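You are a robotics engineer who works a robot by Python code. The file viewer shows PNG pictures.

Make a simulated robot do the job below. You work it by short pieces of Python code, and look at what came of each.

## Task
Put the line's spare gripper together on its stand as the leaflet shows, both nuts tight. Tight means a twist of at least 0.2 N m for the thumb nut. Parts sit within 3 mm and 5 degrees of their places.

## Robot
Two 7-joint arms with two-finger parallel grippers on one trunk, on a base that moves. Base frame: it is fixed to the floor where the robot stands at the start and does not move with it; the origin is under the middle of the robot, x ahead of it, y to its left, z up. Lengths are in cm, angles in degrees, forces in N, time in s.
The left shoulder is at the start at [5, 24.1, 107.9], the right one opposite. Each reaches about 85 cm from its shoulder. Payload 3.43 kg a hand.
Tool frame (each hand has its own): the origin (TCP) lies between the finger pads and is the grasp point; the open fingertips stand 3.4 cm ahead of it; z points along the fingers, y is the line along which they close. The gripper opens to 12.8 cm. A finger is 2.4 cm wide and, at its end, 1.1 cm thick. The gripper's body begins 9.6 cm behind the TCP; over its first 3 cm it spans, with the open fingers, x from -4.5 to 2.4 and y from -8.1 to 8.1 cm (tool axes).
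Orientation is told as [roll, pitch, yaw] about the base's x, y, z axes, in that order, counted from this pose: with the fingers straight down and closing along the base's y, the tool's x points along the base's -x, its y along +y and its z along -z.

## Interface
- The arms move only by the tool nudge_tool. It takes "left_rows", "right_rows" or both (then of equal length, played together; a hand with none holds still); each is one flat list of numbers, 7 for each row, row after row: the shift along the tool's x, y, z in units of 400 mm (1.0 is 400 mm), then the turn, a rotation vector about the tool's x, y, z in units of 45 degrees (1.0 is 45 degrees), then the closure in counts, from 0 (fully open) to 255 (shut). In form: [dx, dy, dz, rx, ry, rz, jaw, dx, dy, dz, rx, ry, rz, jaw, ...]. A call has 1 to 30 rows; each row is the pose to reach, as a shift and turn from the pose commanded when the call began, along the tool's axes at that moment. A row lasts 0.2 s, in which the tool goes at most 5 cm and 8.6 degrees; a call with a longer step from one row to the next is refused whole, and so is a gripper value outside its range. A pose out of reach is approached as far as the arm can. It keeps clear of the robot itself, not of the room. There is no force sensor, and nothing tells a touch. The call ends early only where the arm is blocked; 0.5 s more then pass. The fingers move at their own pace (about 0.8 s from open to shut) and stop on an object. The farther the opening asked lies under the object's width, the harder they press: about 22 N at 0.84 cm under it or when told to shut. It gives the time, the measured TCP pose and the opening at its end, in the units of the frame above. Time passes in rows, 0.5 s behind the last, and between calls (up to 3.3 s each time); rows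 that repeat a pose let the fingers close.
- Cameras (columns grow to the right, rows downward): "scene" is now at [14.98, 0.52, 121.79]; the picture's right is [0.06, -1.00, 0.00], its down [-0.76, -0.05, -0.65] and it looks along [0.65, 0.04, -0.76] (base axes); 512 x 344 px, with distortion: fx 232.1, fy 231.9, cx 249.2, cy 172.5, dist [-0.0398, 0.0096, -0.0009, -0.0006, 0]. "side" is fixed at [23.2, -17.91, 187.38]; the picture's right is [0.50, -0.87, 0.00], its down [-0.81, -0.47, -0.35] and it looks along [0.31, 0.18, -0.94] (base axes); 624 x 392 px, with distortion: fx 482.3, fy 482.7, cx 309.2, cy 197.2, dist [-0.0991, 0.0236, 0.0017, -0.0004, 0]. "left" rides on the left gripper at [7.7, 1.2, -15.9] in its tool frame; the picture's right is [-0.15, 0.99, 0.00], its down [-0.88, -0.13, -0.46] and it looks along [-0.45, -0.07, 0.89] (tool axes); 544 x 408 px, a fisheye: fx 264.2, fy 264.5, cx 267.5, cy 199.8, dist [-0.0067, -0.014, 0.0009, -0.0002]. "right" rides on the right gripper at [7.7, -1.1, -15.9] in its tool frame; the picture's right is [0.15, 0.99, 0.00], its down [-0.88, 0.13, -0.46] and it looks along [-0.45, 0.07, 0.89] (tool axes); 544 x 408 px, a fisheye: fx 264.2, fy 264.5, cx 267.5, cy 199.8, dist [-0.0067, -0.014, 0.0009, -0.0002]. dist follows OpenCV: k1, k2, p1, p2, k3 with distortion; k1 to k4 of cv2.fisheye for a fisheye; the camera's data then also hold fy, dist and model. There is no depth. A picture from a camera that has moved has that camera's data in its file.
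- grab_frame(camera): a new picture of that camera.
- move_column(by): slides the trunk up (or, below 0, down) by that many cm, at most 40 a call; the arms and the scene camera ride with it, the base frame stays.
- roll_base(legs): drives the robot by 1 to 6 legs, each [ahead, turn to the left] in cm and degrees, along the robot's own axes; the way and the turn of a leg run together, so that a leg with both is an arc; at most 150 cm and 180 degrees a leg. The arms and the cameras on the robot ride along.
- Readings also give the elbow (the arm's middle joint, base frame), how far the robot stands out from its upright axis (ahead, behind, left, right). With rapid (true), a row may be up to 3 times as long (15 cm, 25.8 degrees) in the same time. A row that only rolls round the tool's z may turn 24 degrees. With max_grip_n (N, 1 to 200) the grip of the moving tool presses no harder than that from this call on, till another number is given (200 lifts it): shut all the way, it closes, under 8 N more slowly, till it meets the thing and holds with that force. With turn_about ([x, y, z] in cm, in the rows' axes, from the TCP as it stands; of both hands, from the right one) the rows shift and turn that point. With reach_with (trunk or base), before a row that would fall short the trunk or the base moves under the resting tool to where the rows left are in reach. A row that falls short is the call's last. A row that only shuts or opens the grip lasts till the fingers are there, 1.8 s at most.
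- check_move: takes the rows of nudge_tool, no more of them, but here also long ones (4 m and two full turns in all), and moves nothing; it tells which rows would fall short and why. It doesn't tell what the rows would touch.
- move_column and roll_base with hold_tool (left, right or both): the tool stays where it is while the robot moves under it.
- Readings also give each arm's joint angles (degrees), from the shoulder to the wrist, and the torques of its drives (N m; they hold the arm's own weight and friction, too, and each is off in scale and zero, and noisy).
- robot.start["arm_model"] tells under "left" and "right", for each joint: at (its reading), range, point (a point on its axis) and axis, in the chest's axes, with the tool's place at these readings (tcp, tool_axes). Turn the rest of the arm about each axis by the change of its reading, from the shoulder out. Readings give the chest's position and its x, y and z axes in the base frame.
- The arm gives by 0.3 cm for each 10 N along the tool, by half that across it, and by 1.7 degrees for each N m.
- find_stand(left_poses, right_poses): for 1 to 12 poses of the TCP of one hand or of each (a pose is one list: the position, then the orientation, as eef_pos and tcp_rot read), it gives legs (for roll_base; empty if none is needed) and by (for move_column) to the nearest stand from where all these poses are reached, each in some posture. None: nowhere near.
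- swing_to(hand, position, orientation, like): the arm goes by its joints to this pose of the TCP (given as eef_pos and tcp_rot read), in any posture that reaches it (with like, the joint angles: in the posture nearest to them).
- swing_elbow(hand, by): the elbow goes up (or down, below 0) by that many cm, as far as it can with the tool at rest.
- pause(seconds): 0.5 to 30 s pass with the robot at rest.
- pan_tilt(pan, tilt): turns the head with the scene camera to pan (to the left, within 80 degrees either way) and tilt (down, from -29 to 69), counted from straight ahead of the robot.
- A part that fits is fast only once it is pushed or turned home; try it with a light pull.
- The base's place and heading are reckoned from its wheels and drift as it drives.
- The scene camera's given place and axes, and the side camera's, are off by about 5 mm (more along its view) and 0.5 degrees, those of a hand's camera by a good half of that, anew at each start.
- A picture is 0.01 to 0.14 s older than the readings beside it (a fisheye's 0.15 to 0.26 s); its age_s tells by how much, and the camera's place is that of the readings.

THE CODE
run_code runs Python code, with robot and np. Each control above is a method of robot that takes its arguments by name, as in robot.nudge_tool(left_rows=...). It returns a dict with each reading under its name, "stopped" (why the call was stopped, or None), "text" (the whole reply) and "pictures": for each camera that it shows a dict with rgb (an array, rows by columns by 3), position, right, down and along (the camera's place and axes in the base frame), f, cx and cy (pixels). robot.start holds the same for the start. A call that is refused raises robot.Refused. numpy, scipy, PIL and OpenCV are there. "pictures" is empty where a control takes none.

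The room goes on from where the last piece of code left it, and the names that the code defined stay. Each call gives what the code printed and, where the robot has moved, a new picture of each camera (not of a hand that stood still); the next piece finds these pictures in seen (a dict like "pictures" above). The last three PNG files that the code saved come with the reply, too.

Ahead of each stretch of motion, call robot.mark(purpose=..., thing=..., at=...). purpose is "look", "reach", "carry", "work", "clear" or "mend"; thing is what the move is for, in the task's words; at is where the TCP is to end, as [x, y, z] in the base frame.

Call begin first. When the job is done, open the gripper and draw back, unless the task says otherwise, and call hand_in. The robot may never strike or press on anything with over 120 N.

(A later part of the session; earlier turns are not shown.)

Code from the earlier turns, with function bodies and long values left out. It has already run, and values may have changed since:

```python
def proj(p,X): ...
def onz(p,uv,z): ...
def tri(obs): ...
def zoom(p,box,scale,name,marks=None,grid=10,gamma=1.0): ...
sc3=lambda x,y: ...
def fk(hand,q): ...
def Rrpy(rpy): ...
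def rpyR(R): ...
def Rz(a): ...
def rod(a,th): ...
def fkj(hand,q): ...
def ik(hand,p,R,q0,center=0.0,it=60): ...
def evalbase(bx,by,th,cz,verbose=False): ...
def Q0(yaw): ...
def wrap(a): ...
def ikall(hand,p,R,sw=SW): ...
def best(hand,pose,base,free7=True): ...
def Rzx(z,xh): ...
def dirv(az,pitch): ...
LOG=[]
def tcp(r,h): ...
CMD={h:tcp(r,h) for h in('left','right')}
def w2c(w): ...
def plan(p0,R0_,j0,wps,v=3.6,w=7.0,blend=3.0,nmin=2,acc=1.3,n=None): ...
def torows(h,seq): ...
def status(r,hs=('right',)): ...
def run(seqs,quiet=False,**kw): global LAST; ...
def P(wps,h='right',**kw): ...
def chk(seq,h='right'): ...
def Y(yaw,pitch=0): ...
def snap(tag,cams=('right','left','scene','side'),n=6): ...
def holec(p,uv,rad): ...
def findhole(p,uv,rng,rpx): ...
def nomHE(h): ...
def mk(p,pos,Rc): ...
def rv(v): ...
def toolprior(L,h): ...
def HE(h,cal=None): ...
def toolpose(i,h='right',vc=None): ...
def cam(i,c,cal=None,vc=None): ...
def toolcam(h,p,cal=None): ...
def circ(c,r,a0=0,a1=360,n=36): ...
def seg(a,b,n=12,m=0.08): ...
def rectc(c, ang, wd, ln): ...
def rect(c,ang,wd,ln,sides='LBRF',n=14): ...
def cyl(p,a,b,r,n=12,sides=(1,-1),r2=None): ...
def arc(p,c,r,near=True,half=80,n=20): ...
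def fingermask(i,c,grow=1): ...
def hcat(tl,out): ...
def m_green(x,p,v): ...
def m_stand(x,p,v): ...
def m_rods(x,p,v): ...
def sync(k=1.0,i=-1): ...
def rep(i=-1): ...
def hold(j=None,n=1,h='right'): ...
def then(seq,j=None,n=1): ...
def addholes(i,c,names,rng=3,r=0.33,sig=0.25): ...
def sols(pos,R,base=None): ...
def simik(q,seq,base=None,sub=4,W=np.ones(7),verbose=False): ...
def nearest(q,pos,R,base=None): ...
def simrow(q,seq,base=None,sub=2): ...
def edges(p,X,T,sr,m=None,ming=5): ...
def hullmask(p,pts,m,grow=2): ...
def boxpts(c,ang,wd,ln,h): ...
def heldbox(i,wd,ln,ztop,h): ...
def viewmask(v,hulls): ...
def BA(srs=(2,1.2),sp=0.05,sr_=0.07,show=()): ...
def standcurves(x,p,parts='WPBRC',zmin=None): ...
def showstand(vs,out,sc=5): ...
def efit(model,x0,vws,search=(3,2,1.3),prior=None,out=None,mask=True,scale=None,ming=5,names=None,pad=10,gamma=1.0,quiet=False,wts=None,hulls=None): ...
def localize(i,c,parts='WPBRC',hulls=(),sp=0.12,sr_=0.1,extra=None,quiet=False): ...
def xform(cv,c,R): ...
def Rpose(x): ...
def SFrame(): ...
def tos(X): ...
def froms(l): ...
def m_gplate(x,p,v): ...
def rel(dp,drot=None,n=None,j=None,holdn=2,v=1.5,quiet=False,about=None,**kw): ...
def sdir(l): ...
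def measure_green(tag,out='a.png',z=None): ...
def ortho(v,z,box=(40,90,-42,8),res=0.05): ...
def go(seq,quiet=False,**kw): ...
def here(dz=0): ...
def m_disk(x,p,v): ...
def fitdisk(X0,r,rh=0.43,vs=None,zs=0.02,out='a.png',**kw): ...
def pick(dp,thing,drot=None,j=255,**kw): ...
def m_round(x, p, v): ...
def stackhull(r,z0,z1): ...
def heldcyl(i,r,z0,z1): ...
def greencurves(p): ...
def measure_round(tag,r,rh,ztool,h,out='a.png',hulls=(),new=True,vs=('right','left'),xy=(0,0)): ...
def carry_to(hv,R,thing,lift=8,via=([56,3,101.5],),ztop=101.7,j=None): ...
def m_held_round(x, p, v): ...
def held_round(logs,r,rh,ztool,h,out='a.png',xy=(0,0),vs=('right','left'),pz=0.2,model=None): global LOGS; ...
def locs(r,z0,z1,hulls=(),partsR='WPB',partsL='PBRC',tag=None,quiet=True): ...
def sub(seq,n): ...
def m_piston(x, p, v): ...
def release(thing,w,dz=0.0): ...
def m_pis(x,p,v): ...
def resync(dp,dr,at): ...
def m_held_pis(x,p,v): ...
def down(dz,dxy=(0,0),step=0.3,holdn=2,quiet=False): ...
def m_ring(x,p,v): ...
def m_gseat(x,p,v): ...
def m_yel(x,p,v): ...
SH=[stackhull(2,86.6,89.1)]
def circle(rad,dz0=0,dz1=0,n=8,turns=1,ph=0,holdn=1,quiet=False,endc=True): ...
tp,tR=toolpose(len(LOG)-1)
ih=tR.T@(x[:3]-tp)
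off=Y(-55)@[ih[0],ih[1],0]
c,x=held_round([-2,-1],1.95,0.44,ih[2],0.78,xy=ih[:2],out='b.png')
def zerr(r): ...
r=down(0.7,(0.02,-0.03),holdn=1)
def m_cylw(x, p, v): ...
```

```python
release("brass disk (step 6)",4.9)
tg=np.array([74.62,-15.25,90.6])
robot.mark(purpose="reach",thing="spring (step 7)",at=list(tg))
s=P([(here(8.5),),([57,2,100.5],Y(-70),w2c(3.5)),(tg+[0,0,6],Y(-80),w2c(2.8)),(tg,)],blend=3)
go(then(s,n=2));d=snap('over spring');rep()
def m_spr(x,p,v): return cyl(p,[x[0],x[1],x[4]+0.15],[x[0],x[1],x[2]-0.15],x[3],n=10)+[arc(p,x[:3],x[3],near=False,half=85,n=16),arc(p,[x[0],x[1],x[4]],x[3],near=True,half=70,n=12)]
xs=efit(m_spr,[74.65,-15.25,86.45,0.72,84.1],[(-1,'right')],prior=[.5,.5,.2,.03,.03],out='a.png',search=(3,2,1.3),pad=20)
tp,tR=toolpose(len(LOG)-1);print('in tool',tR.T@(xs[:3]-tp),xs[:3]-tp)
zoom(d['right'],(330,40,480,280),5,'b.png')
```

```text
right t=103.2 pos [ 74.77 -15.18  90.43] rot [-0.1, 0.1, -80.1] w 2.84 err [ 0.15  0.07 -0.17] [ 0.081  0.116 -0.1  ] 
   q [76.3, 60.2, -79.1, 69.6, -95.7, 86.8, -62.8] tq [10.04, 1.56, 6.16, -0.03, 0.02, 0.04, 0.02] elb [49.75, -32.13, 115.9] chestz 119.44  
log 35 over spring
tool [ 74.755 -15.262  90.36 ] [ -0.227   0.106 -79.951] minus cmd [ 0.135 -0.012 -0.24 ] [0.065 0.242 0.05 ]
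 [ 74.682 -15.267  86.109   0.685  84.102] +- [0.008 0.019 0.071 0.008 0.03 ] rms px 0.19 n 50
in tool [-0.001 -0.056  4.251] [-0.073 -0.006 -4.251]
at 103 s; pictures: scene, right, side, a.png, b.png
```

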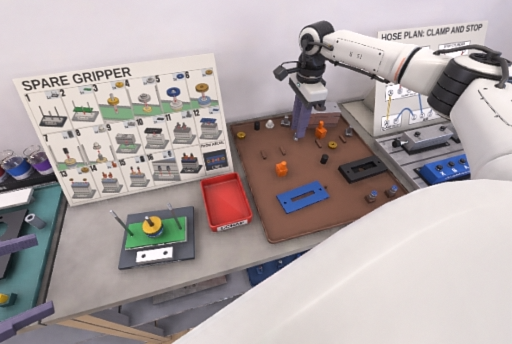

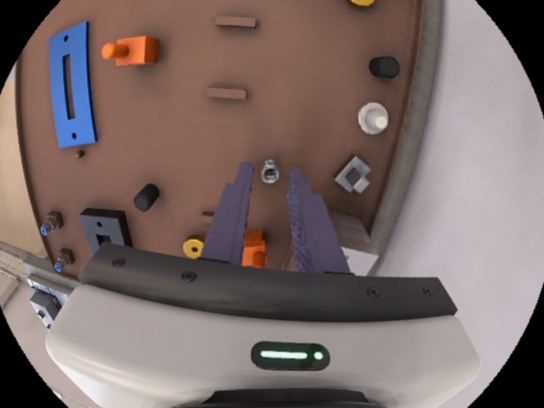

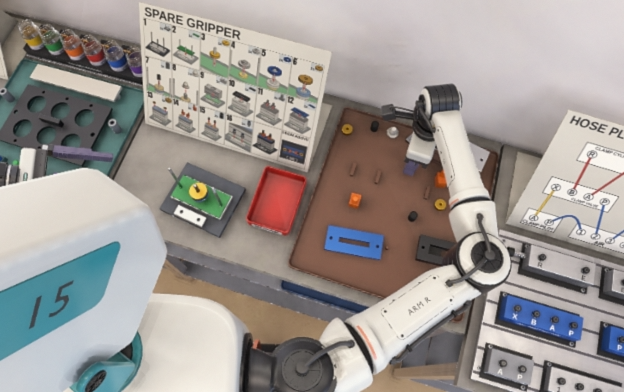

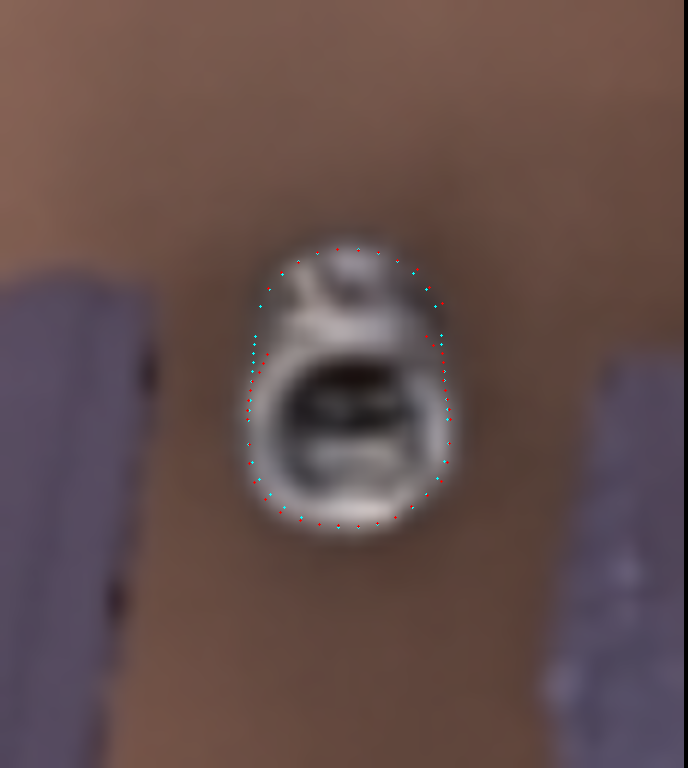

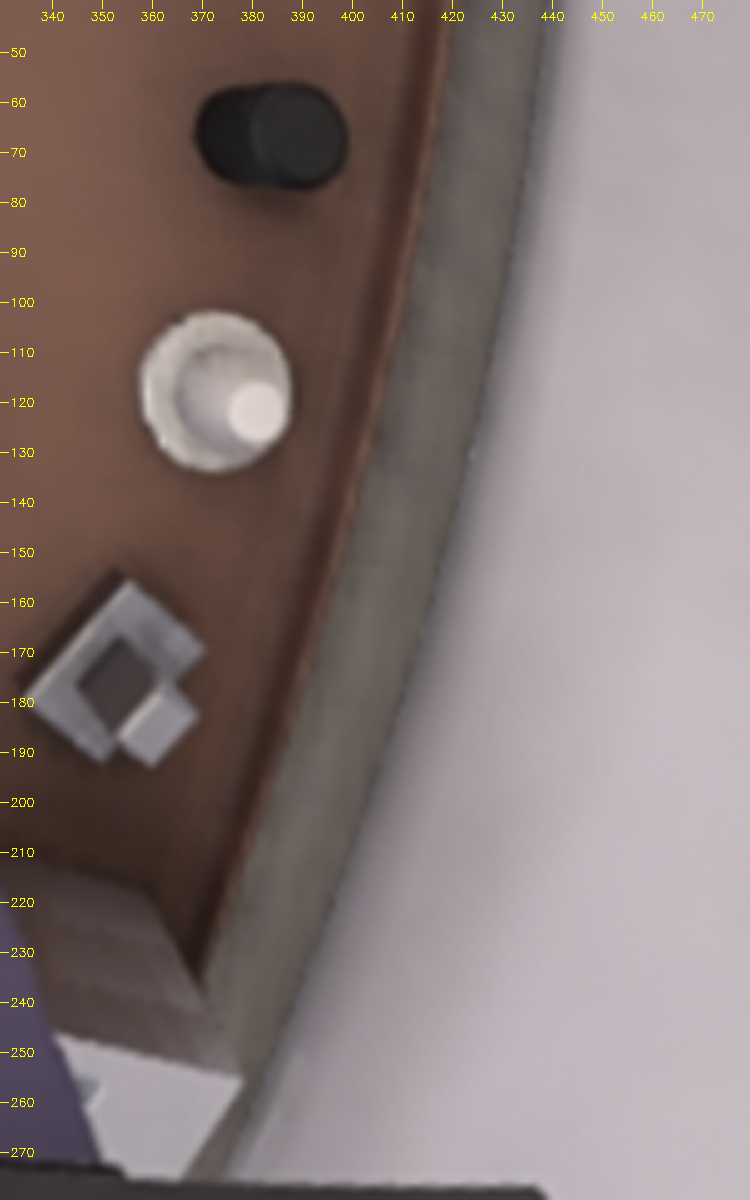

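```python
pick(np.array([-0.07,-0.01,-2.1]),"spring (step 7)")
d=snap('spring gripped',cams=('right',));tp,tR=toolpose(len(LOG)-1);zb=tp[2]-84.08;print('bottom in tool',zb)
carry_to(froms([0,0,92.82+0.6+zb]),Y(-55),"spring (step 7)",lift=9,via=([57,2,101.8],),ztop=102)
SH=[stackhull(2,86.6,89.9)]
locs(0.8,zb-2.3,zb,tag='spring over rod',hulls=SH)
def m_held_cyl(x,p,v):
    tp,tR=toolpose(v[0]);k=LOGS.index(v[0]);c=tp+tR@x[:3]+x[6+3*k:9+3*k];b=c-[0,0,x[5]]
    cv=[arc(p,c,x[3],near=False,half=70,n=14),arc(p,b,x[3],near=True,half=85,n=20)]+cyl(p,b+[0,0,0.05],b+[0,0,0.8],x[3],n=8)
    if x[4]>0.05 and v[1]=='right': cv.append(circ(c,x[4],n=16))
    return cv
c,x=held_round([-1],0.7,0.5,zb-2.2,2.2,model=m_held_cyl)
```

```text
right t=104.8 pos [ 74.61 -15.29  88.34] rot [-0.2, 0.1, -80.1] w 1.36 err [ 0.06 -0.03 -0.16] [ 0.064  0.214 -0.1  ] 
   q [74.1, 60.0, -79.6, 69.1, -96.0, 84.2, -62.9] tq [9.88, 2.12, 5.93, 0.26, 0.01, 0.03, 0.02] elb [50.18, -31.7, 115.45] chestz 119.44  
log 36 spring gripped
bottom in tool 4.2522979216789025
right t=109.7 pos [44.78 22.31 97.53] rot [-0.1, 0.0, -54.6] w 1.36 err [-0.151  0.136 -0.142] [-0.058  0.082  0.4  ] 
   q [86.6, 12.7, -82.8, 92.6, -92.8, 96.6, -17.4] tq [11.07, -0.86, 6.75, 0.1, -0.02, 0.01, 0.02] elb [51.82, -6.67, 117.94] chestz 119.33  
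log 37 spring over rod
tool in stand frame [-0.021  0.021 97.552] cmd [ 0.     0.    97.672] rpy [ -0.207   0.005 -54.602]
in tool [0.066 0.001 2.138] r,rh,h [0.728 0.569 1.918]
37 stand frame [-0.061  0.076 95.41 ] shift [-0.     0.    -0.003] cmd [ 0.     0.    97.672]
at 110 s; pictures: scene, right, side, a.png
```

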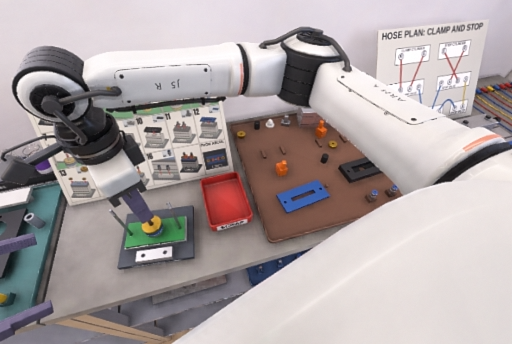

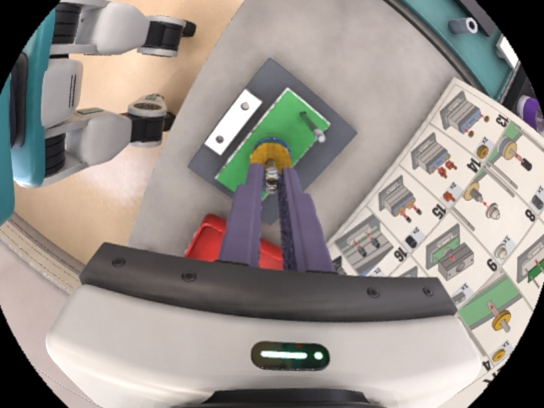

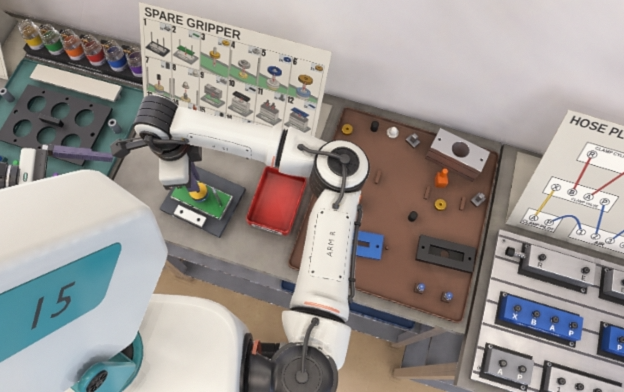

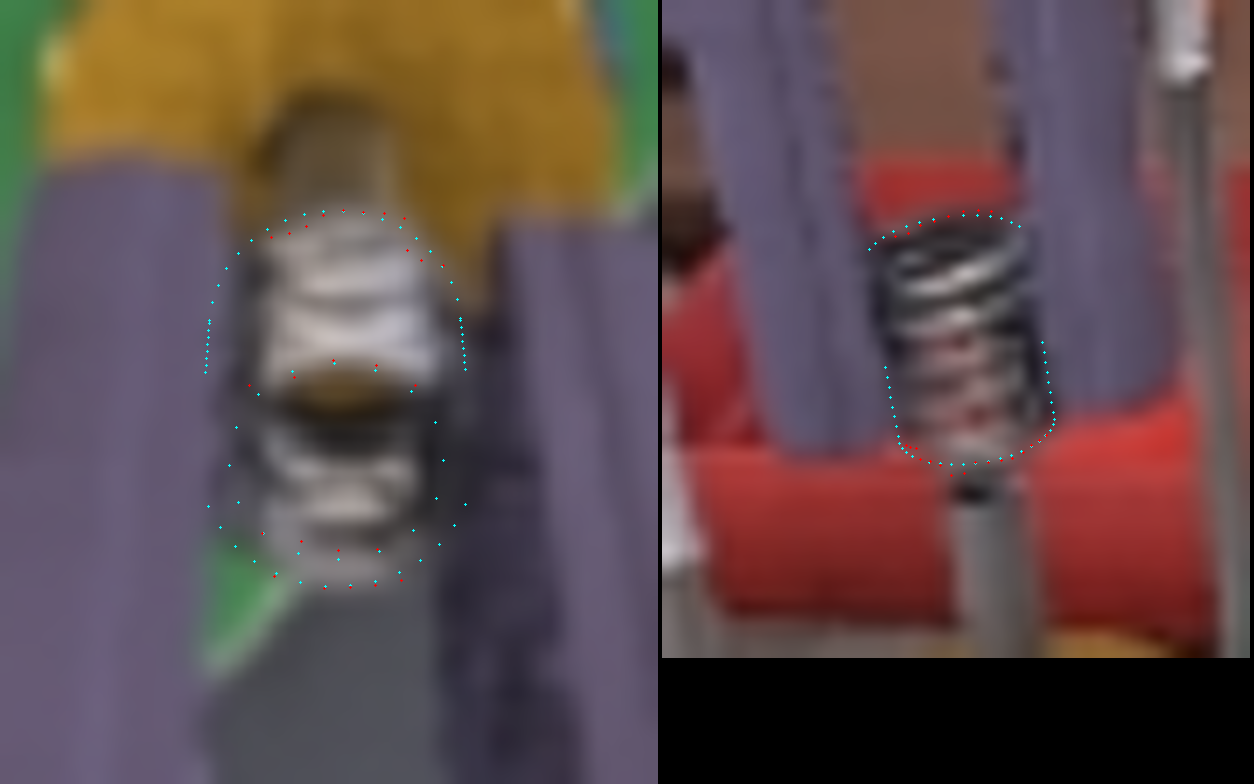

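```python
r=down(1.3,(0.04,-0.06),step=0.33,holdn=1)
if zerr(r)<0.1:
    dz=93.42-1.3-89.95
    robot.mark(purpose="carry",thing="spring (step 7)",at=list(here(-dz)))
    rel([0,0,-dz],v=1.0,holdn=2)
d=snap('spring down');zoom(d['left'],(240,65,310,135),12,'b.png')
# cone and wall from earlier views
def m_cone(x,p,v): # cx,cy,ztop,rtop,zfl,rfl,zbot,rbase
    return [circ(x[:3],x[3],n=14),arc(p,[x[0],x[1],x[4]],x[5],near=False,half=88,n=16),arc(p,[x[0],x[1],x[4]],x[5],near=True,half=88,n=16)]
print(tri([(cam(35,'right'),(380.8,121.7)),(cam(5,'right'),(517.5,148.5)),(cam(2,'right'),(363.7,198.8))]))
xc=efit(m_cone,[81.8,-7.8,86.5,0.55,84.7,1.4],[(35,'right'),(5,'right'),(11,'right'),(12,'right'),(2,'right')],prior=[.5,.5,.5,.2,.3,.2],out='a.png',search=(4,2.5,1.5),pad=8)
n_=np.array([np.cos(np.radians(12.4)),np.sin(np.radians(12.4)),0])
for uv in((438.5,50),(427,130),(406,200)): X=onz(cam(35,'right'),uv,83.87);print('table back edge',X,X@n_)
zoom(LOG[35]['right'],(380,0,544,260),4,'c.png')
```

```text
right t=110.9 pos [45.03 22.1  96.3 ] rot [-0.1, 0.0, -54.6] w 1.36 err [ 0.054 -0.017 -0.072] [-0.058  0.082  0.4  ] 
   q [85.5, 13.1, -83.7, 92.6, -93.9, 95.5, -17.8] tq [11.12, -0.51, 6.59, 0.39, -0.06, -0.04, 0.05] elb [52.19, -6.88, 117.1] chestz 119.33  
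right t=112.1 pos [44.84 22.03 94.02] rot [-0.1, 0.0, -54.6] w 1.36 err [-0.136 -0.087 -0.182] [-0.058  0.082  0.4  ] 
   q [83.5, 13.3, -85.3, 92.8, -95.9, 93.5, -17.8] tq [11.38, -0.99, 6.64, 0.21, 0.03, 0.01, -0.01] elb [52.16, -7.3, 116.03] chestz 119.33  
log 38 spring down
(array([81.806, -7.958, 85.838]), [[-0.6, 0.3], [0.2, 0.6], [0.2, -0.8]])
 [81.777 -7.949 86.112  0.521 84.336  1.415] +- [0.014 0.005 0.025 0.005 0.025 0.005] rms px 0.37 n 210
table back edge [85.863  1.33  83.87 ] 84.14574290746052
table back edge [87.845 -6.569 83.87 ] 84.38564961465127
table back edge [ 89.336 -14.048  83.87 ] 84.23556473791837
at 112 s; pictures: scene, right, side, b.png, a.png, c.png
```

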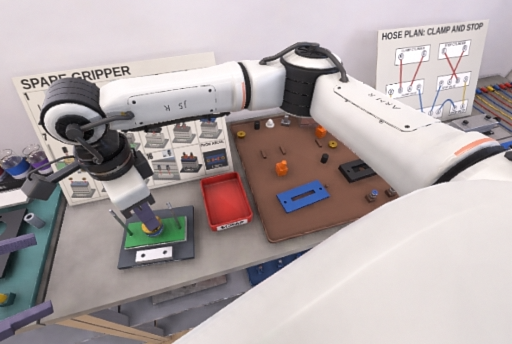

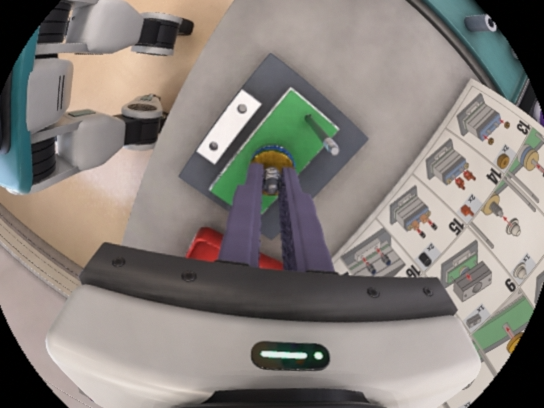

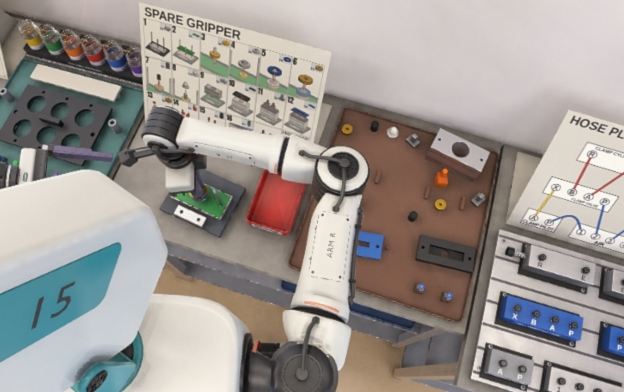

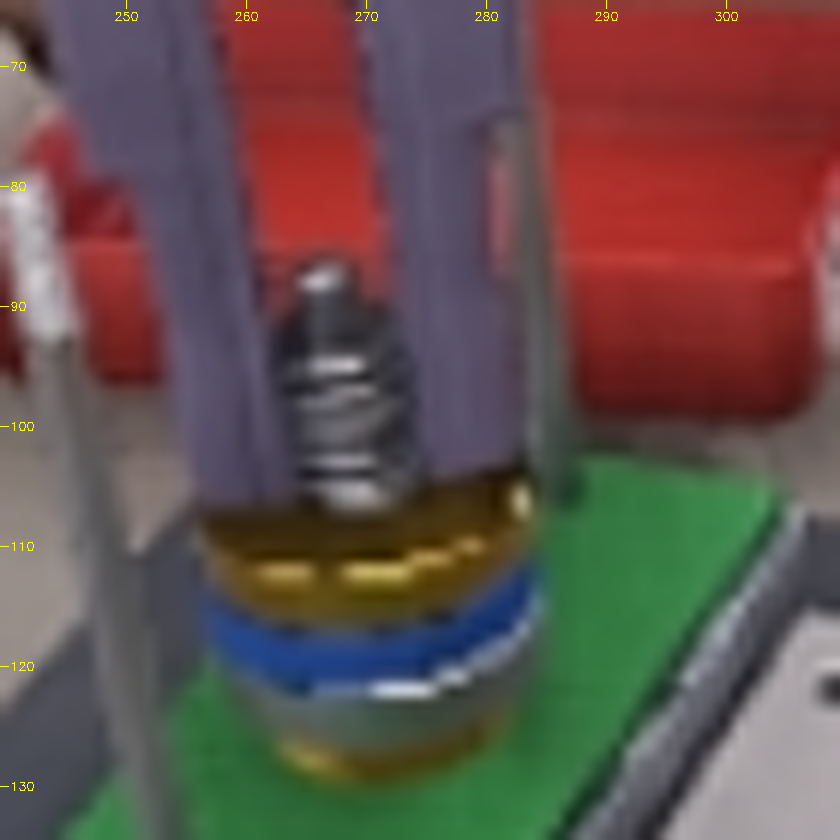

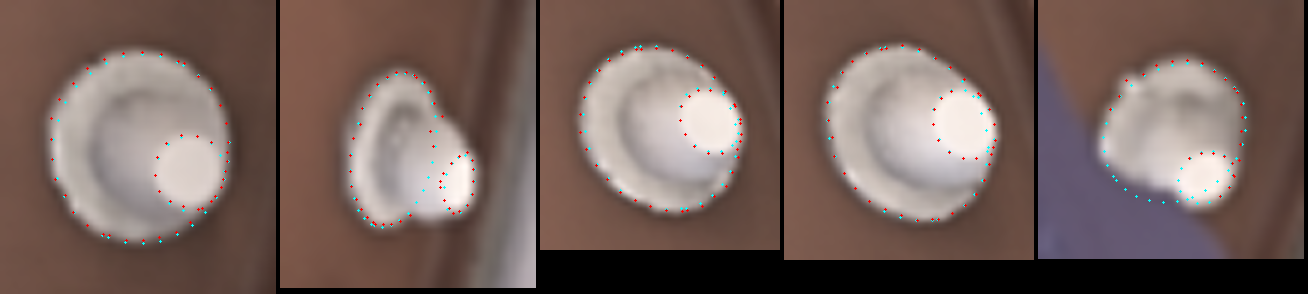

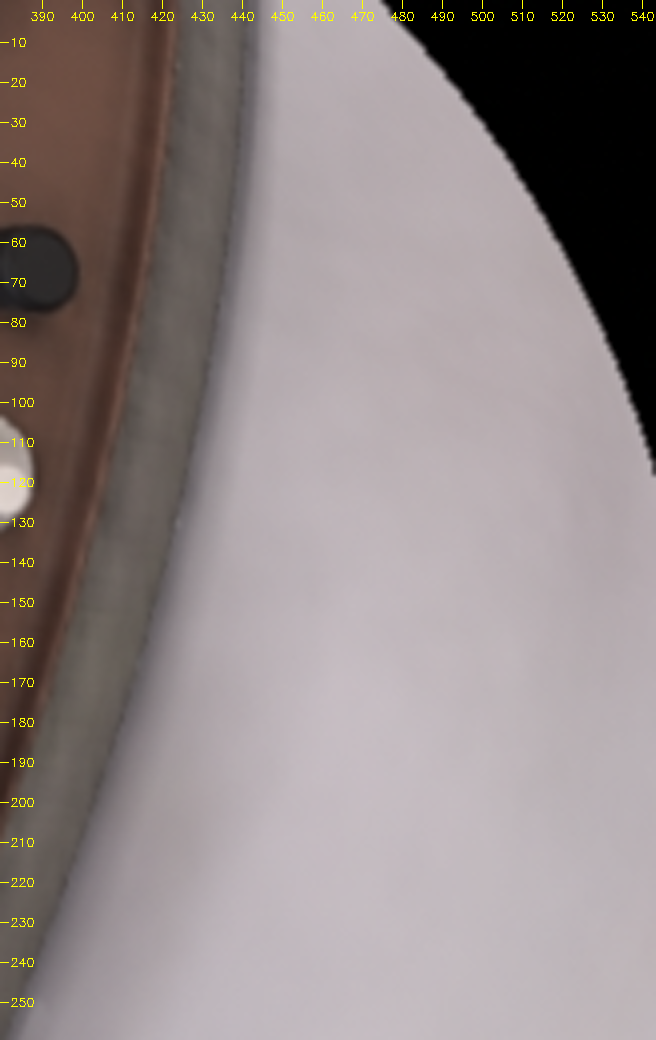

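```python
def around(v,X,half,sc,marks=None,gamma=1.0):
    p=cam(*v);uv=proj(p,X);u0,v0=int(uv[0]-half),int(uv[1]-half)
    return zoom(p,(u0,v0,u0+2*half,v0+2*half),sc,None,grid=10,marks=None if marks is None else [proj(p,m) for m in marks],gamma=gamma)
Xc=np.array([81.78,-7.95,85.1])
hcat([around((5,'right'),Xc,14,14),around((18,'right'),Xc,14,14),around((2,'scene'),Xc,14,14)],'a.png')
hcat([around((17,'right'),[62.5,36,96],40,8),around((10,'right'),[62.5,36,96],40,8)],'b.png')
for yaw,pit in((8,8),(5,10),(0,15)):
    R=Rrpy([0,-pit,yaw]);tg=np.array([81.78,-7.95,84.7])-R[:,2]*3.4
    print(R[:,2],R[:,0]);Q,E,m=sols(tg,R);i=np.argmin(np.abs(Q[:,0]-80)+np.abs(Q[:,2]+80));print(Q[i].round(0))
    cs=np.array([tg+R@[x,y,z] for x in(-4.5,2.4) for y in(-8.1,8.1) for z in(-9.6,-16)]);print('wall gap',84.25-(cs@n_).max())
```

```text
[ 0.138  0.019 -0.99 ] [-0.981 -0.138 -0.139]
[  79.   45.  -84.   53.  -99.   77. -151.]
wall gap 2.8243080392936264
[ 0.173  0.015 -0.985] [-0.981 -0.086 -0.174]
[  78.   47.  -83.   57. -101.   76. -146.]
wall gap 2.885542647845611
[ 0.259  0.    -0.966] [-0.966  0.    -0.259]
[  77.   50.  -83.   66. -107.   73. -134.]
wall gap 3.3864204041058485
at 112 s; pictures: a.png, b.png
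```

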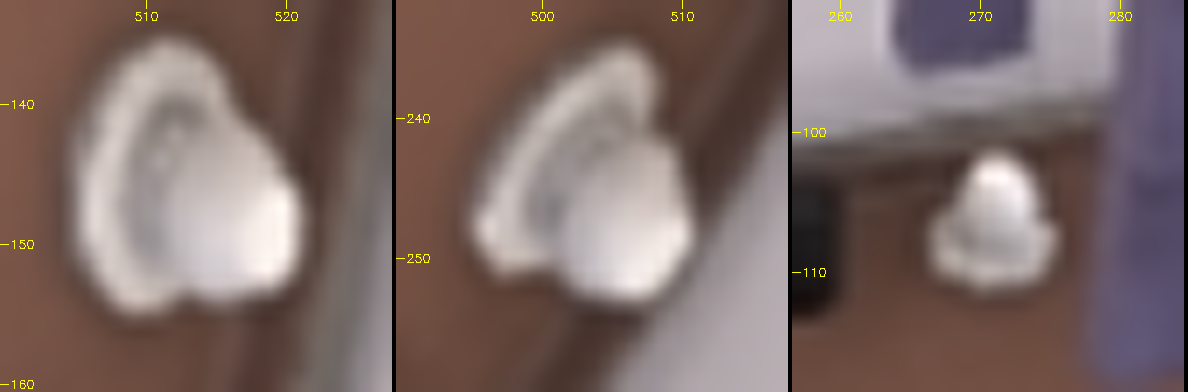

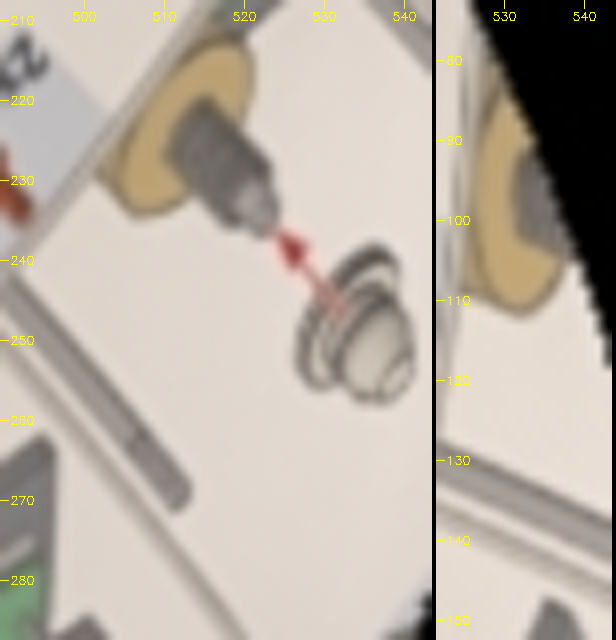

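```python
release("spring (step 7)",2.6)
Rc_=Rrpy([0,-8,8]);tip=np.array([81.78,-7.95,84.65]);tg=tip-Rc_[:,2]*(3.4+2.3)
robot.mark(purpose="reach",thing="white cone (step 8)",at=list(tg))
s=P([(here(7.5),),([57,2,101],Rrpy([0,-3,-25]),w2c(3)),(tg-Rc_[:,2]*6,Rc_,w2c(3.1)),(tg,)],blend=3)
go(then(s,n=2));d=snap('over cone');rep()
xc=efit(m_cone,[81.78,-7.95,86.11,0.52,84.36,1.415],[(-1,'right')],prior=[.5,.5,.03,.05,.03,.05],out='a.png',search=(4,2.5,1.3),pad=25)
tp,tR=toolpose(len(LOG)-1);dp=np.array([xc[0],xc[1],84.65])-(tp+tR[:,2]*3.4);print('move',dp)
zoom(d['left'],(240,65,310,135),12,'b.png')
```

```text
right t=117.4 pos [81.18 -7.9  90.01] rot [-0.3, -7.8, 8.0] w 2.97 err [ 0.186  0.16  -0.285] [-0.322  0.157 -0.041] 
   q [79.9, 45.7, -82.0, 54.4, -100.0, 79.8, -150.8] tq [12.25, 1.65, 5.43, 0.22, -0.12, -0.21, 0.06] elb [52.99, -24.42, 115.49] chestz 119.39  
log 39 over cone
tool [81.153 -7.822 89.997] [-0.227 -7.735  8.046] minus cmd [ 0.158  0.239 -0.297] [-0.26   0.231  0.015]
 [81.916 -7.828 86.187  0.5   84.346  1.437] +- [0.023 0.012 0.049 0.012 0.037 0.01 ] rms px 0.30 n 45
move [ 0.309 -0.057 -1.978]
at 117 s; pictures: scene, right, side, a.png, b.png
```

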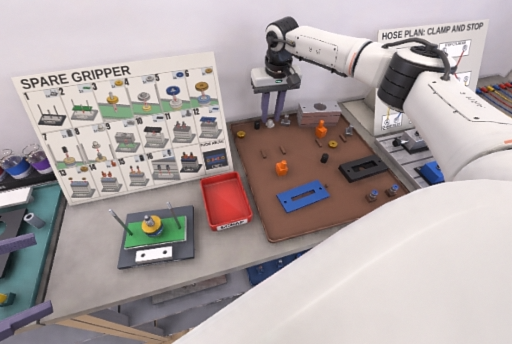

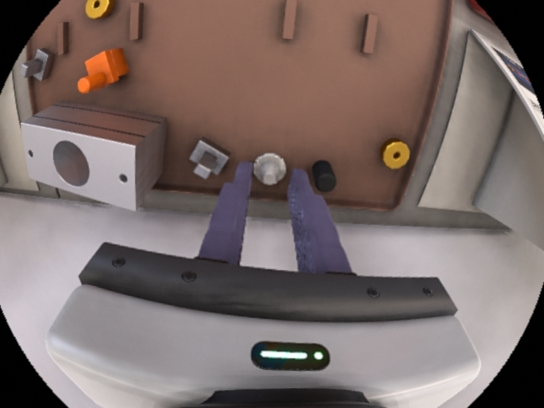

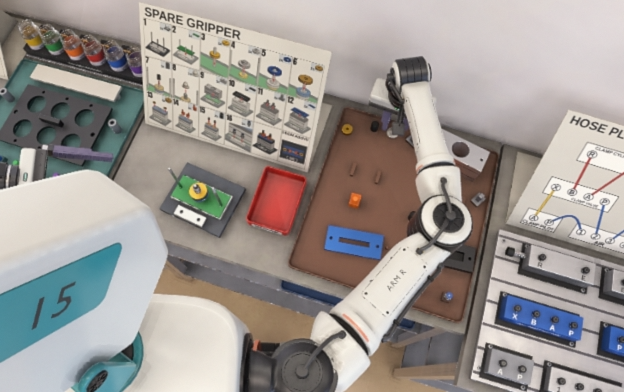

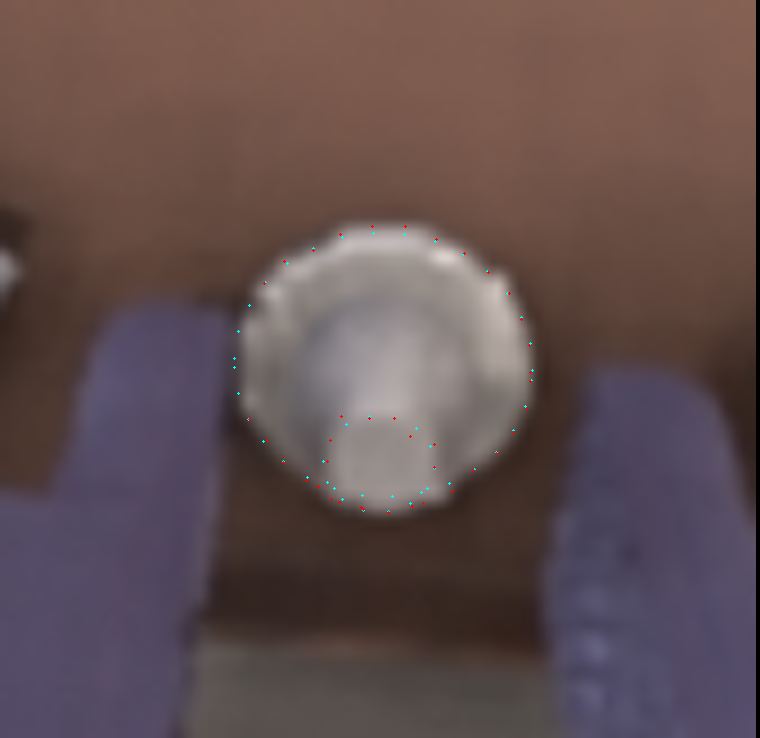

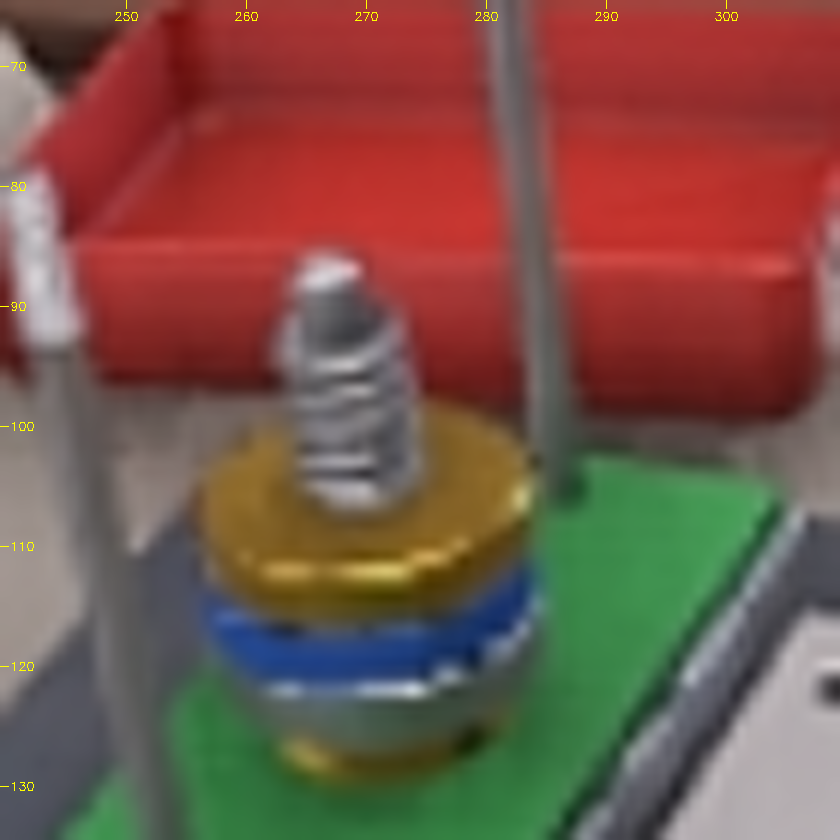

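```python
pick(dp+[0,0,0.02],"white cone (step 8)")
d=snap('cone gripped',cams=('right',))
xc=efit(m_cone,[xc[0],xc[1],86.15,0.51,84.35,1.43],[(-1,'right')],prior=[.5,.5,.03,.05,.03,.05],out='b.png',search=(3,2,1.3),pad=25)
tp,tR=toolpose(len(LOG)-1);ih=tR.T@(np.array([xc[0],xc[1],84.07])-tp);up=tR.T@[0,0,1];print('bottom centre in tool',ih,'axis',up,rpyR(tR))
```

```text
right t=119.0 pos [81.15 -8.09 88.28] rot [-0.2, -7.8, 8.1] w 1.7 err [-0.153  0.027 -0.056] [-0.224  0.17   0.073] 
   q [78.1, 45.2, -82.1, 52.7, -100.1, 77.5, -151.7] tq [11.06, 0.76, 4.31, -0.12, -0.03, 0.0, -0.05] elb [52.91, -24.22, 114.85] chestz 119.4  
log 40 cone gripped
 [81.939 -8.01  86.08   0.504 84.367  1.537] +- [0.027 0.02  0.051 0.013 0.042 0.014] rms px 0.27 n 28
bottom centre in tool [-0.143 -0.003  4.254] axis [-0.138 -0.003 -0.99 ] [-0.153 -7.92   7.995]
at 119 s; pictures: scene, right, side, b.png
```

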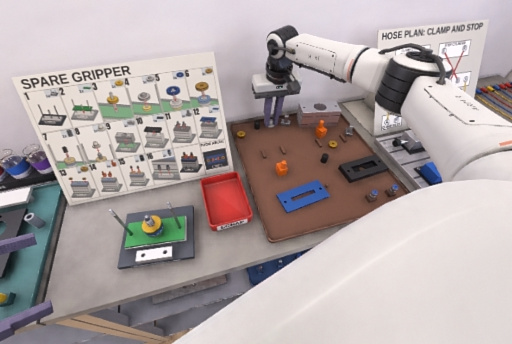

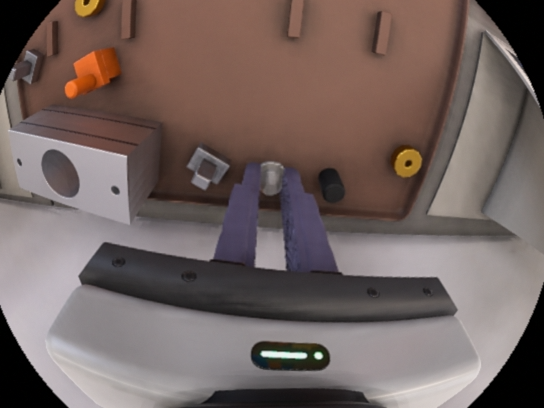

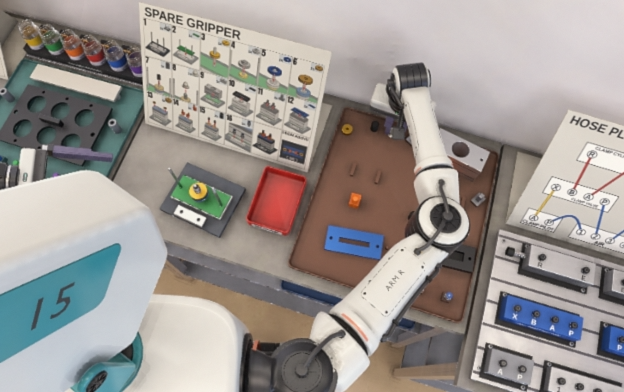

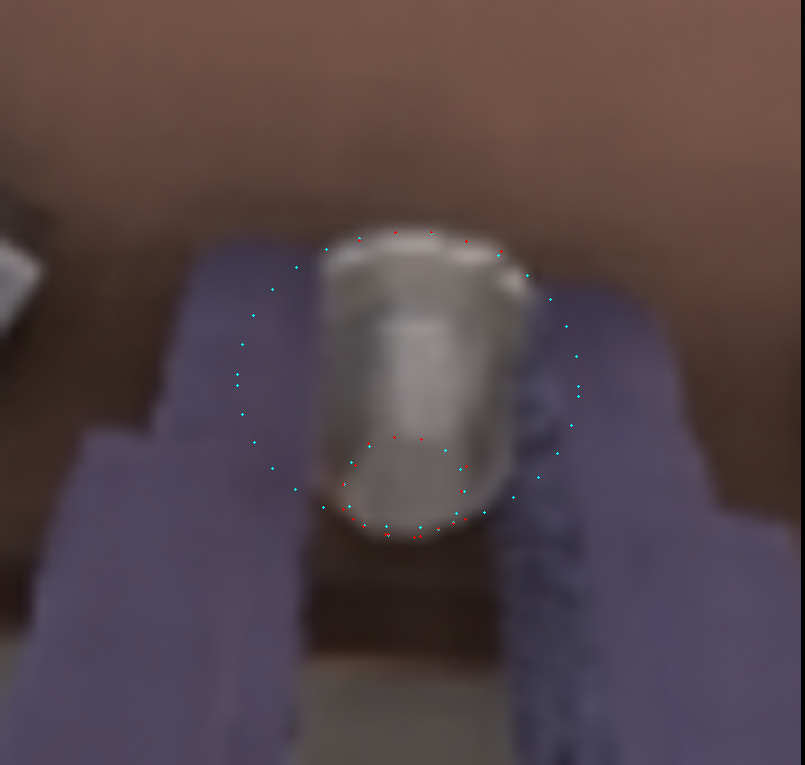

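```python
Rs=Rrpy([0,-8,-55]);hv=froms([0,0,92.82+0.7])-Rs@ih
robot.mark(purpose="carry",thing="white cone (step 8)",at=list(hv))
s=P([(here()-Rc_[:,2]*9,),([57,2,102],Rrpy([0,-8,-25])),([hv[0],hv[1],102.8],Rs),(hv+[0,0,0.7],)],blend=2.5);s+=plan(*s[-1],[(hv,)],n=2)
go(then(s,n=2))
SH=[stackhull(2,86.6,89.9),stackhull(0.8,89.9,92)]
locs(1.5,2.2,4.4,tag='cone over rod',hulls=SH)
def m_held_cone(x,p,v):
    # bottom centre in tool (3), tilt about tool y (deg), rfl, H ; shifts
    tp,tR=toolpose(v[0]);k=LOGS.index(v[0]);c=tp+tR@x[:3]+x[6+3*k:9+3*k]
    R=rv(tR[:,1]*x[3]);pl=dict(p);pl['position']=R.T@(p['position']-c)
    cv=[circ([0,0,x[5]],0.51,n=18),arc(pl,[0,0,0.0],x[4],near=True,half=85,n=26),arc(pl,[0,0,0.3],x[4],near=True,half=60,n=14),arc(pl,[0,0,0.3],x[4],near=False,half=85,n=20)]
    return xform(cv,c,R)
def held_gen(model,logs,x0,pr,out='a.png',vs=('right','left'),search=(2.5,1.5,1.2),**kw):
    global LOGS;LOGS=[i+len(LOG) if i<0 else i for i in logs];n=len(x0)
    x=efit(model,list(x0)+[0,0,0]*len(LOGS),[(i,c) for i in LOGS for c in vs],prior=list(pr)+[.025,.025,.04]*len(LOGS),out=out,search=search,pad=16,quiet=True,**kw)
    print('in tool',x[:3],'rest',x[3:n])
    for k,i in enumerate(LOGS):
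        tp,tR=toolpose(i);c=tos(tp+tR@x[:3]+x[n+3*k:n+3+3*k]);print(i,'stand frame',c,'shift',x[n+3*k:n+3+3*k])
    return c,x[:n]
c,x=held_gen(m_held_cone,[-1],[*ih,0,1.42,2.05],[.3,.1,.2,5,.03,.05])
```

```text
right t=123.9 pos [44.4  22.88 97.52] rot [0.2, -7.8, -55.0] w 1.71 err [-0.113  0.103 -0.193] [ 0.277 -0.048  0.027] 
   q [95.1, 6.0, -93.5, 87.3, -86.9, 94.9, -15.6] tq [11.26, -0.22, 6.6, -0.59, -0.02, 0.2, 0.01] elb [50.74, -3.06, 121.82] chestz 119.61  
log 41 cone over rod
tool in stand frame [-0.361  0.722 97.598] cmd [-0.367  0.636 97.713] rpy [  0.106  -7.892 -55.004]
in tool [-0.104  0.003  4.122] rest [-0.89   1.468  1.952]
41 stand frame [-0.015  0.149 93.532] shift [0.    0.001 0.004]
at 124 s; pictures: scene, right, side, a.png
```

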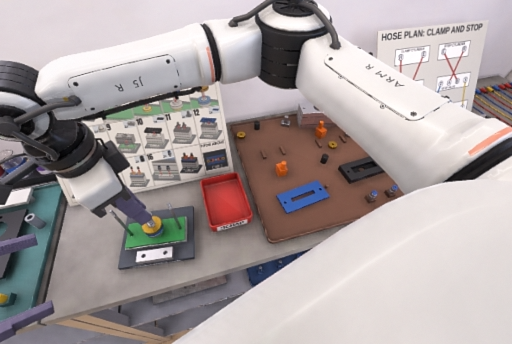

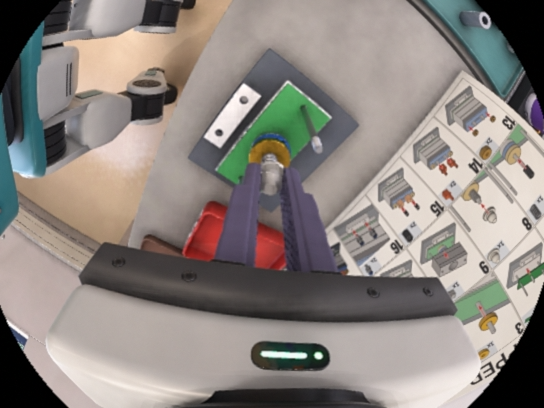

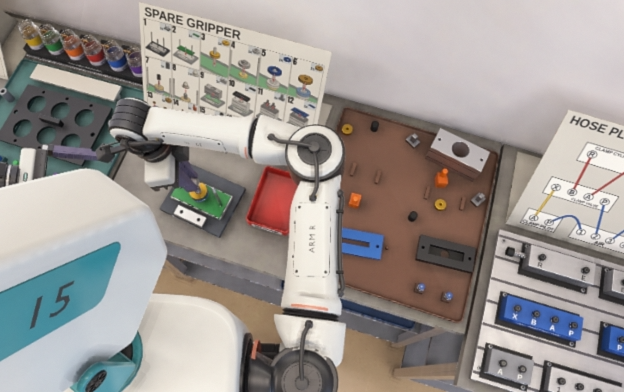

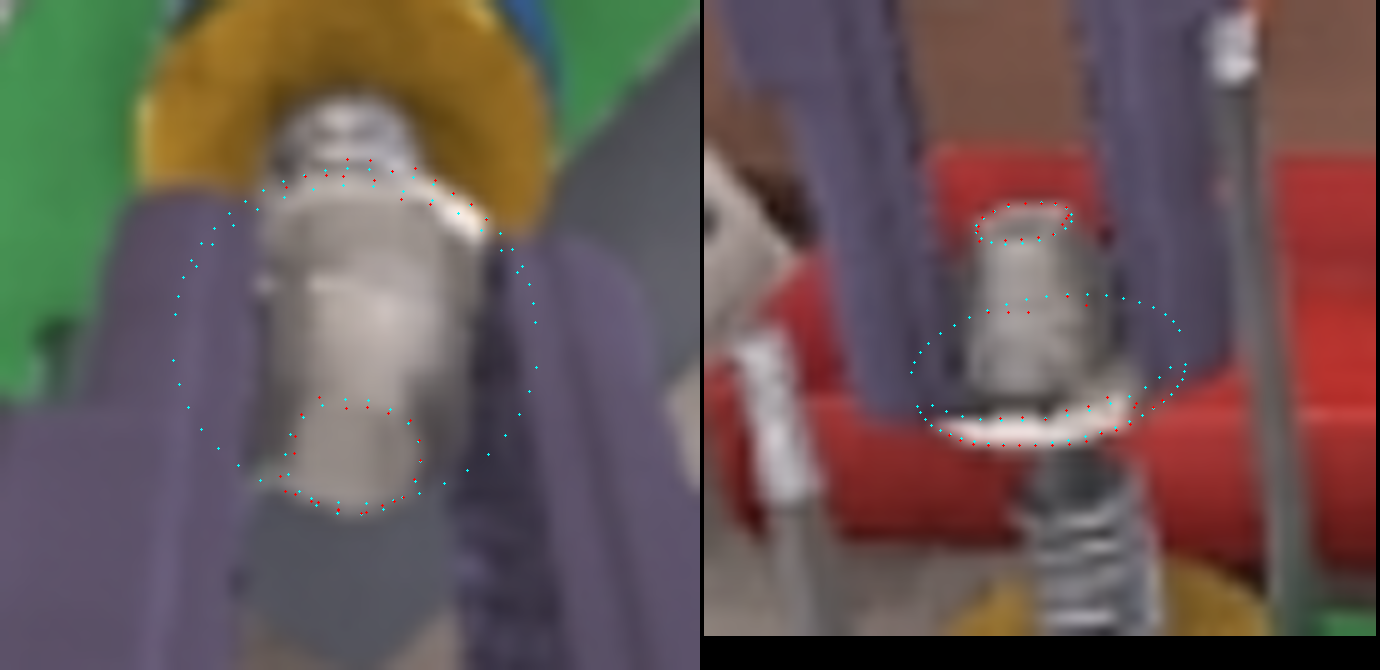

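```python
rel(sdir([0.01,-0.13,-0.5]),n=2)
locs(1.5,2.2,4.4,tag='cone at tip',hulls=SH)
c,x=held_gen(m_held_cone,[-2,-1],[-0.104,0.003,4.122,-0.9,1.45,1.97],[.3,.1,.2,5,.03,.05])
if np.hypot(*c[:2])<0.1:
    r=down(c[2]-92.4,(-c[0]*0.7,-c[1]*0.7),step=0.25)
    locs(1.5,2.2,4.4,tag='cone on tip',hulls=SH)
    c,x=held_gen(m_held_cone,[-1],x,[.3,.1,.2,5,.03,.05],out='b.png')
```

```text
right t=124.8 pos [44.4  22.67 97.3 ] rot [0.0, -7.9, -54.7] w 1.71 err [-0.133  0.022  0.087] [0.082 0.058 0.3  ] 
   q [94.8, 6.4, -93.8, 87.8, -87.3, 94.6, -15.5] tq [11.39, 0.35, 6.5, -0.75, -0.03, 0.2, 0.02] elb [50.73, -3.52, 121.88] chestz 119.61  
log 42 cone at tip
tool in stand frame [-0.35   0.525 97.205] cmd [-0.357  0.506 97.213] rpy [  0.08   -7.99  -54.909]
in tool [-0.111  0.007  4.114] rest [-1.482  1.462  1.951]
41 stand frame [-0.014  0.151 93.541] shift [-0.006  0.005  0.003]
42 stand frame [ 0.011 -0.062 93.144] shift [ 0.006 -0.005 -0.003]
right t=125.9 pos [44.48 22.55 96.42] rot [0.1, -7.9, -54.7] w 1.71 err [-0.042 -0.141 -0.049] [ 0.139 -0.023  0.314] 
   q [94.1, 6.4, -94.4, 87.8, -88.0, 93.9, -15.5] tq [11.03, 0.36, 6.44, -0.86, -0.06, 0.2, -0.02] elb [50.7, -3.39, 121.83] chestz 119.61  
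log 43 cone on tip
tool in stand frame [-0.277  0.52  96.529] cmd [-0.364  0.549 96.469] rpy [  0.132  -7.999 -54.863]
in tool [-0.122  0.004  4.143] rest [-2.753  1.466  2.021]
43 stand frame [ 0.086 -0.075 92.442] shift [-0.    -0.    -0.001]
at 126 s; pictures: scene, right, side, a.png, b.png
```

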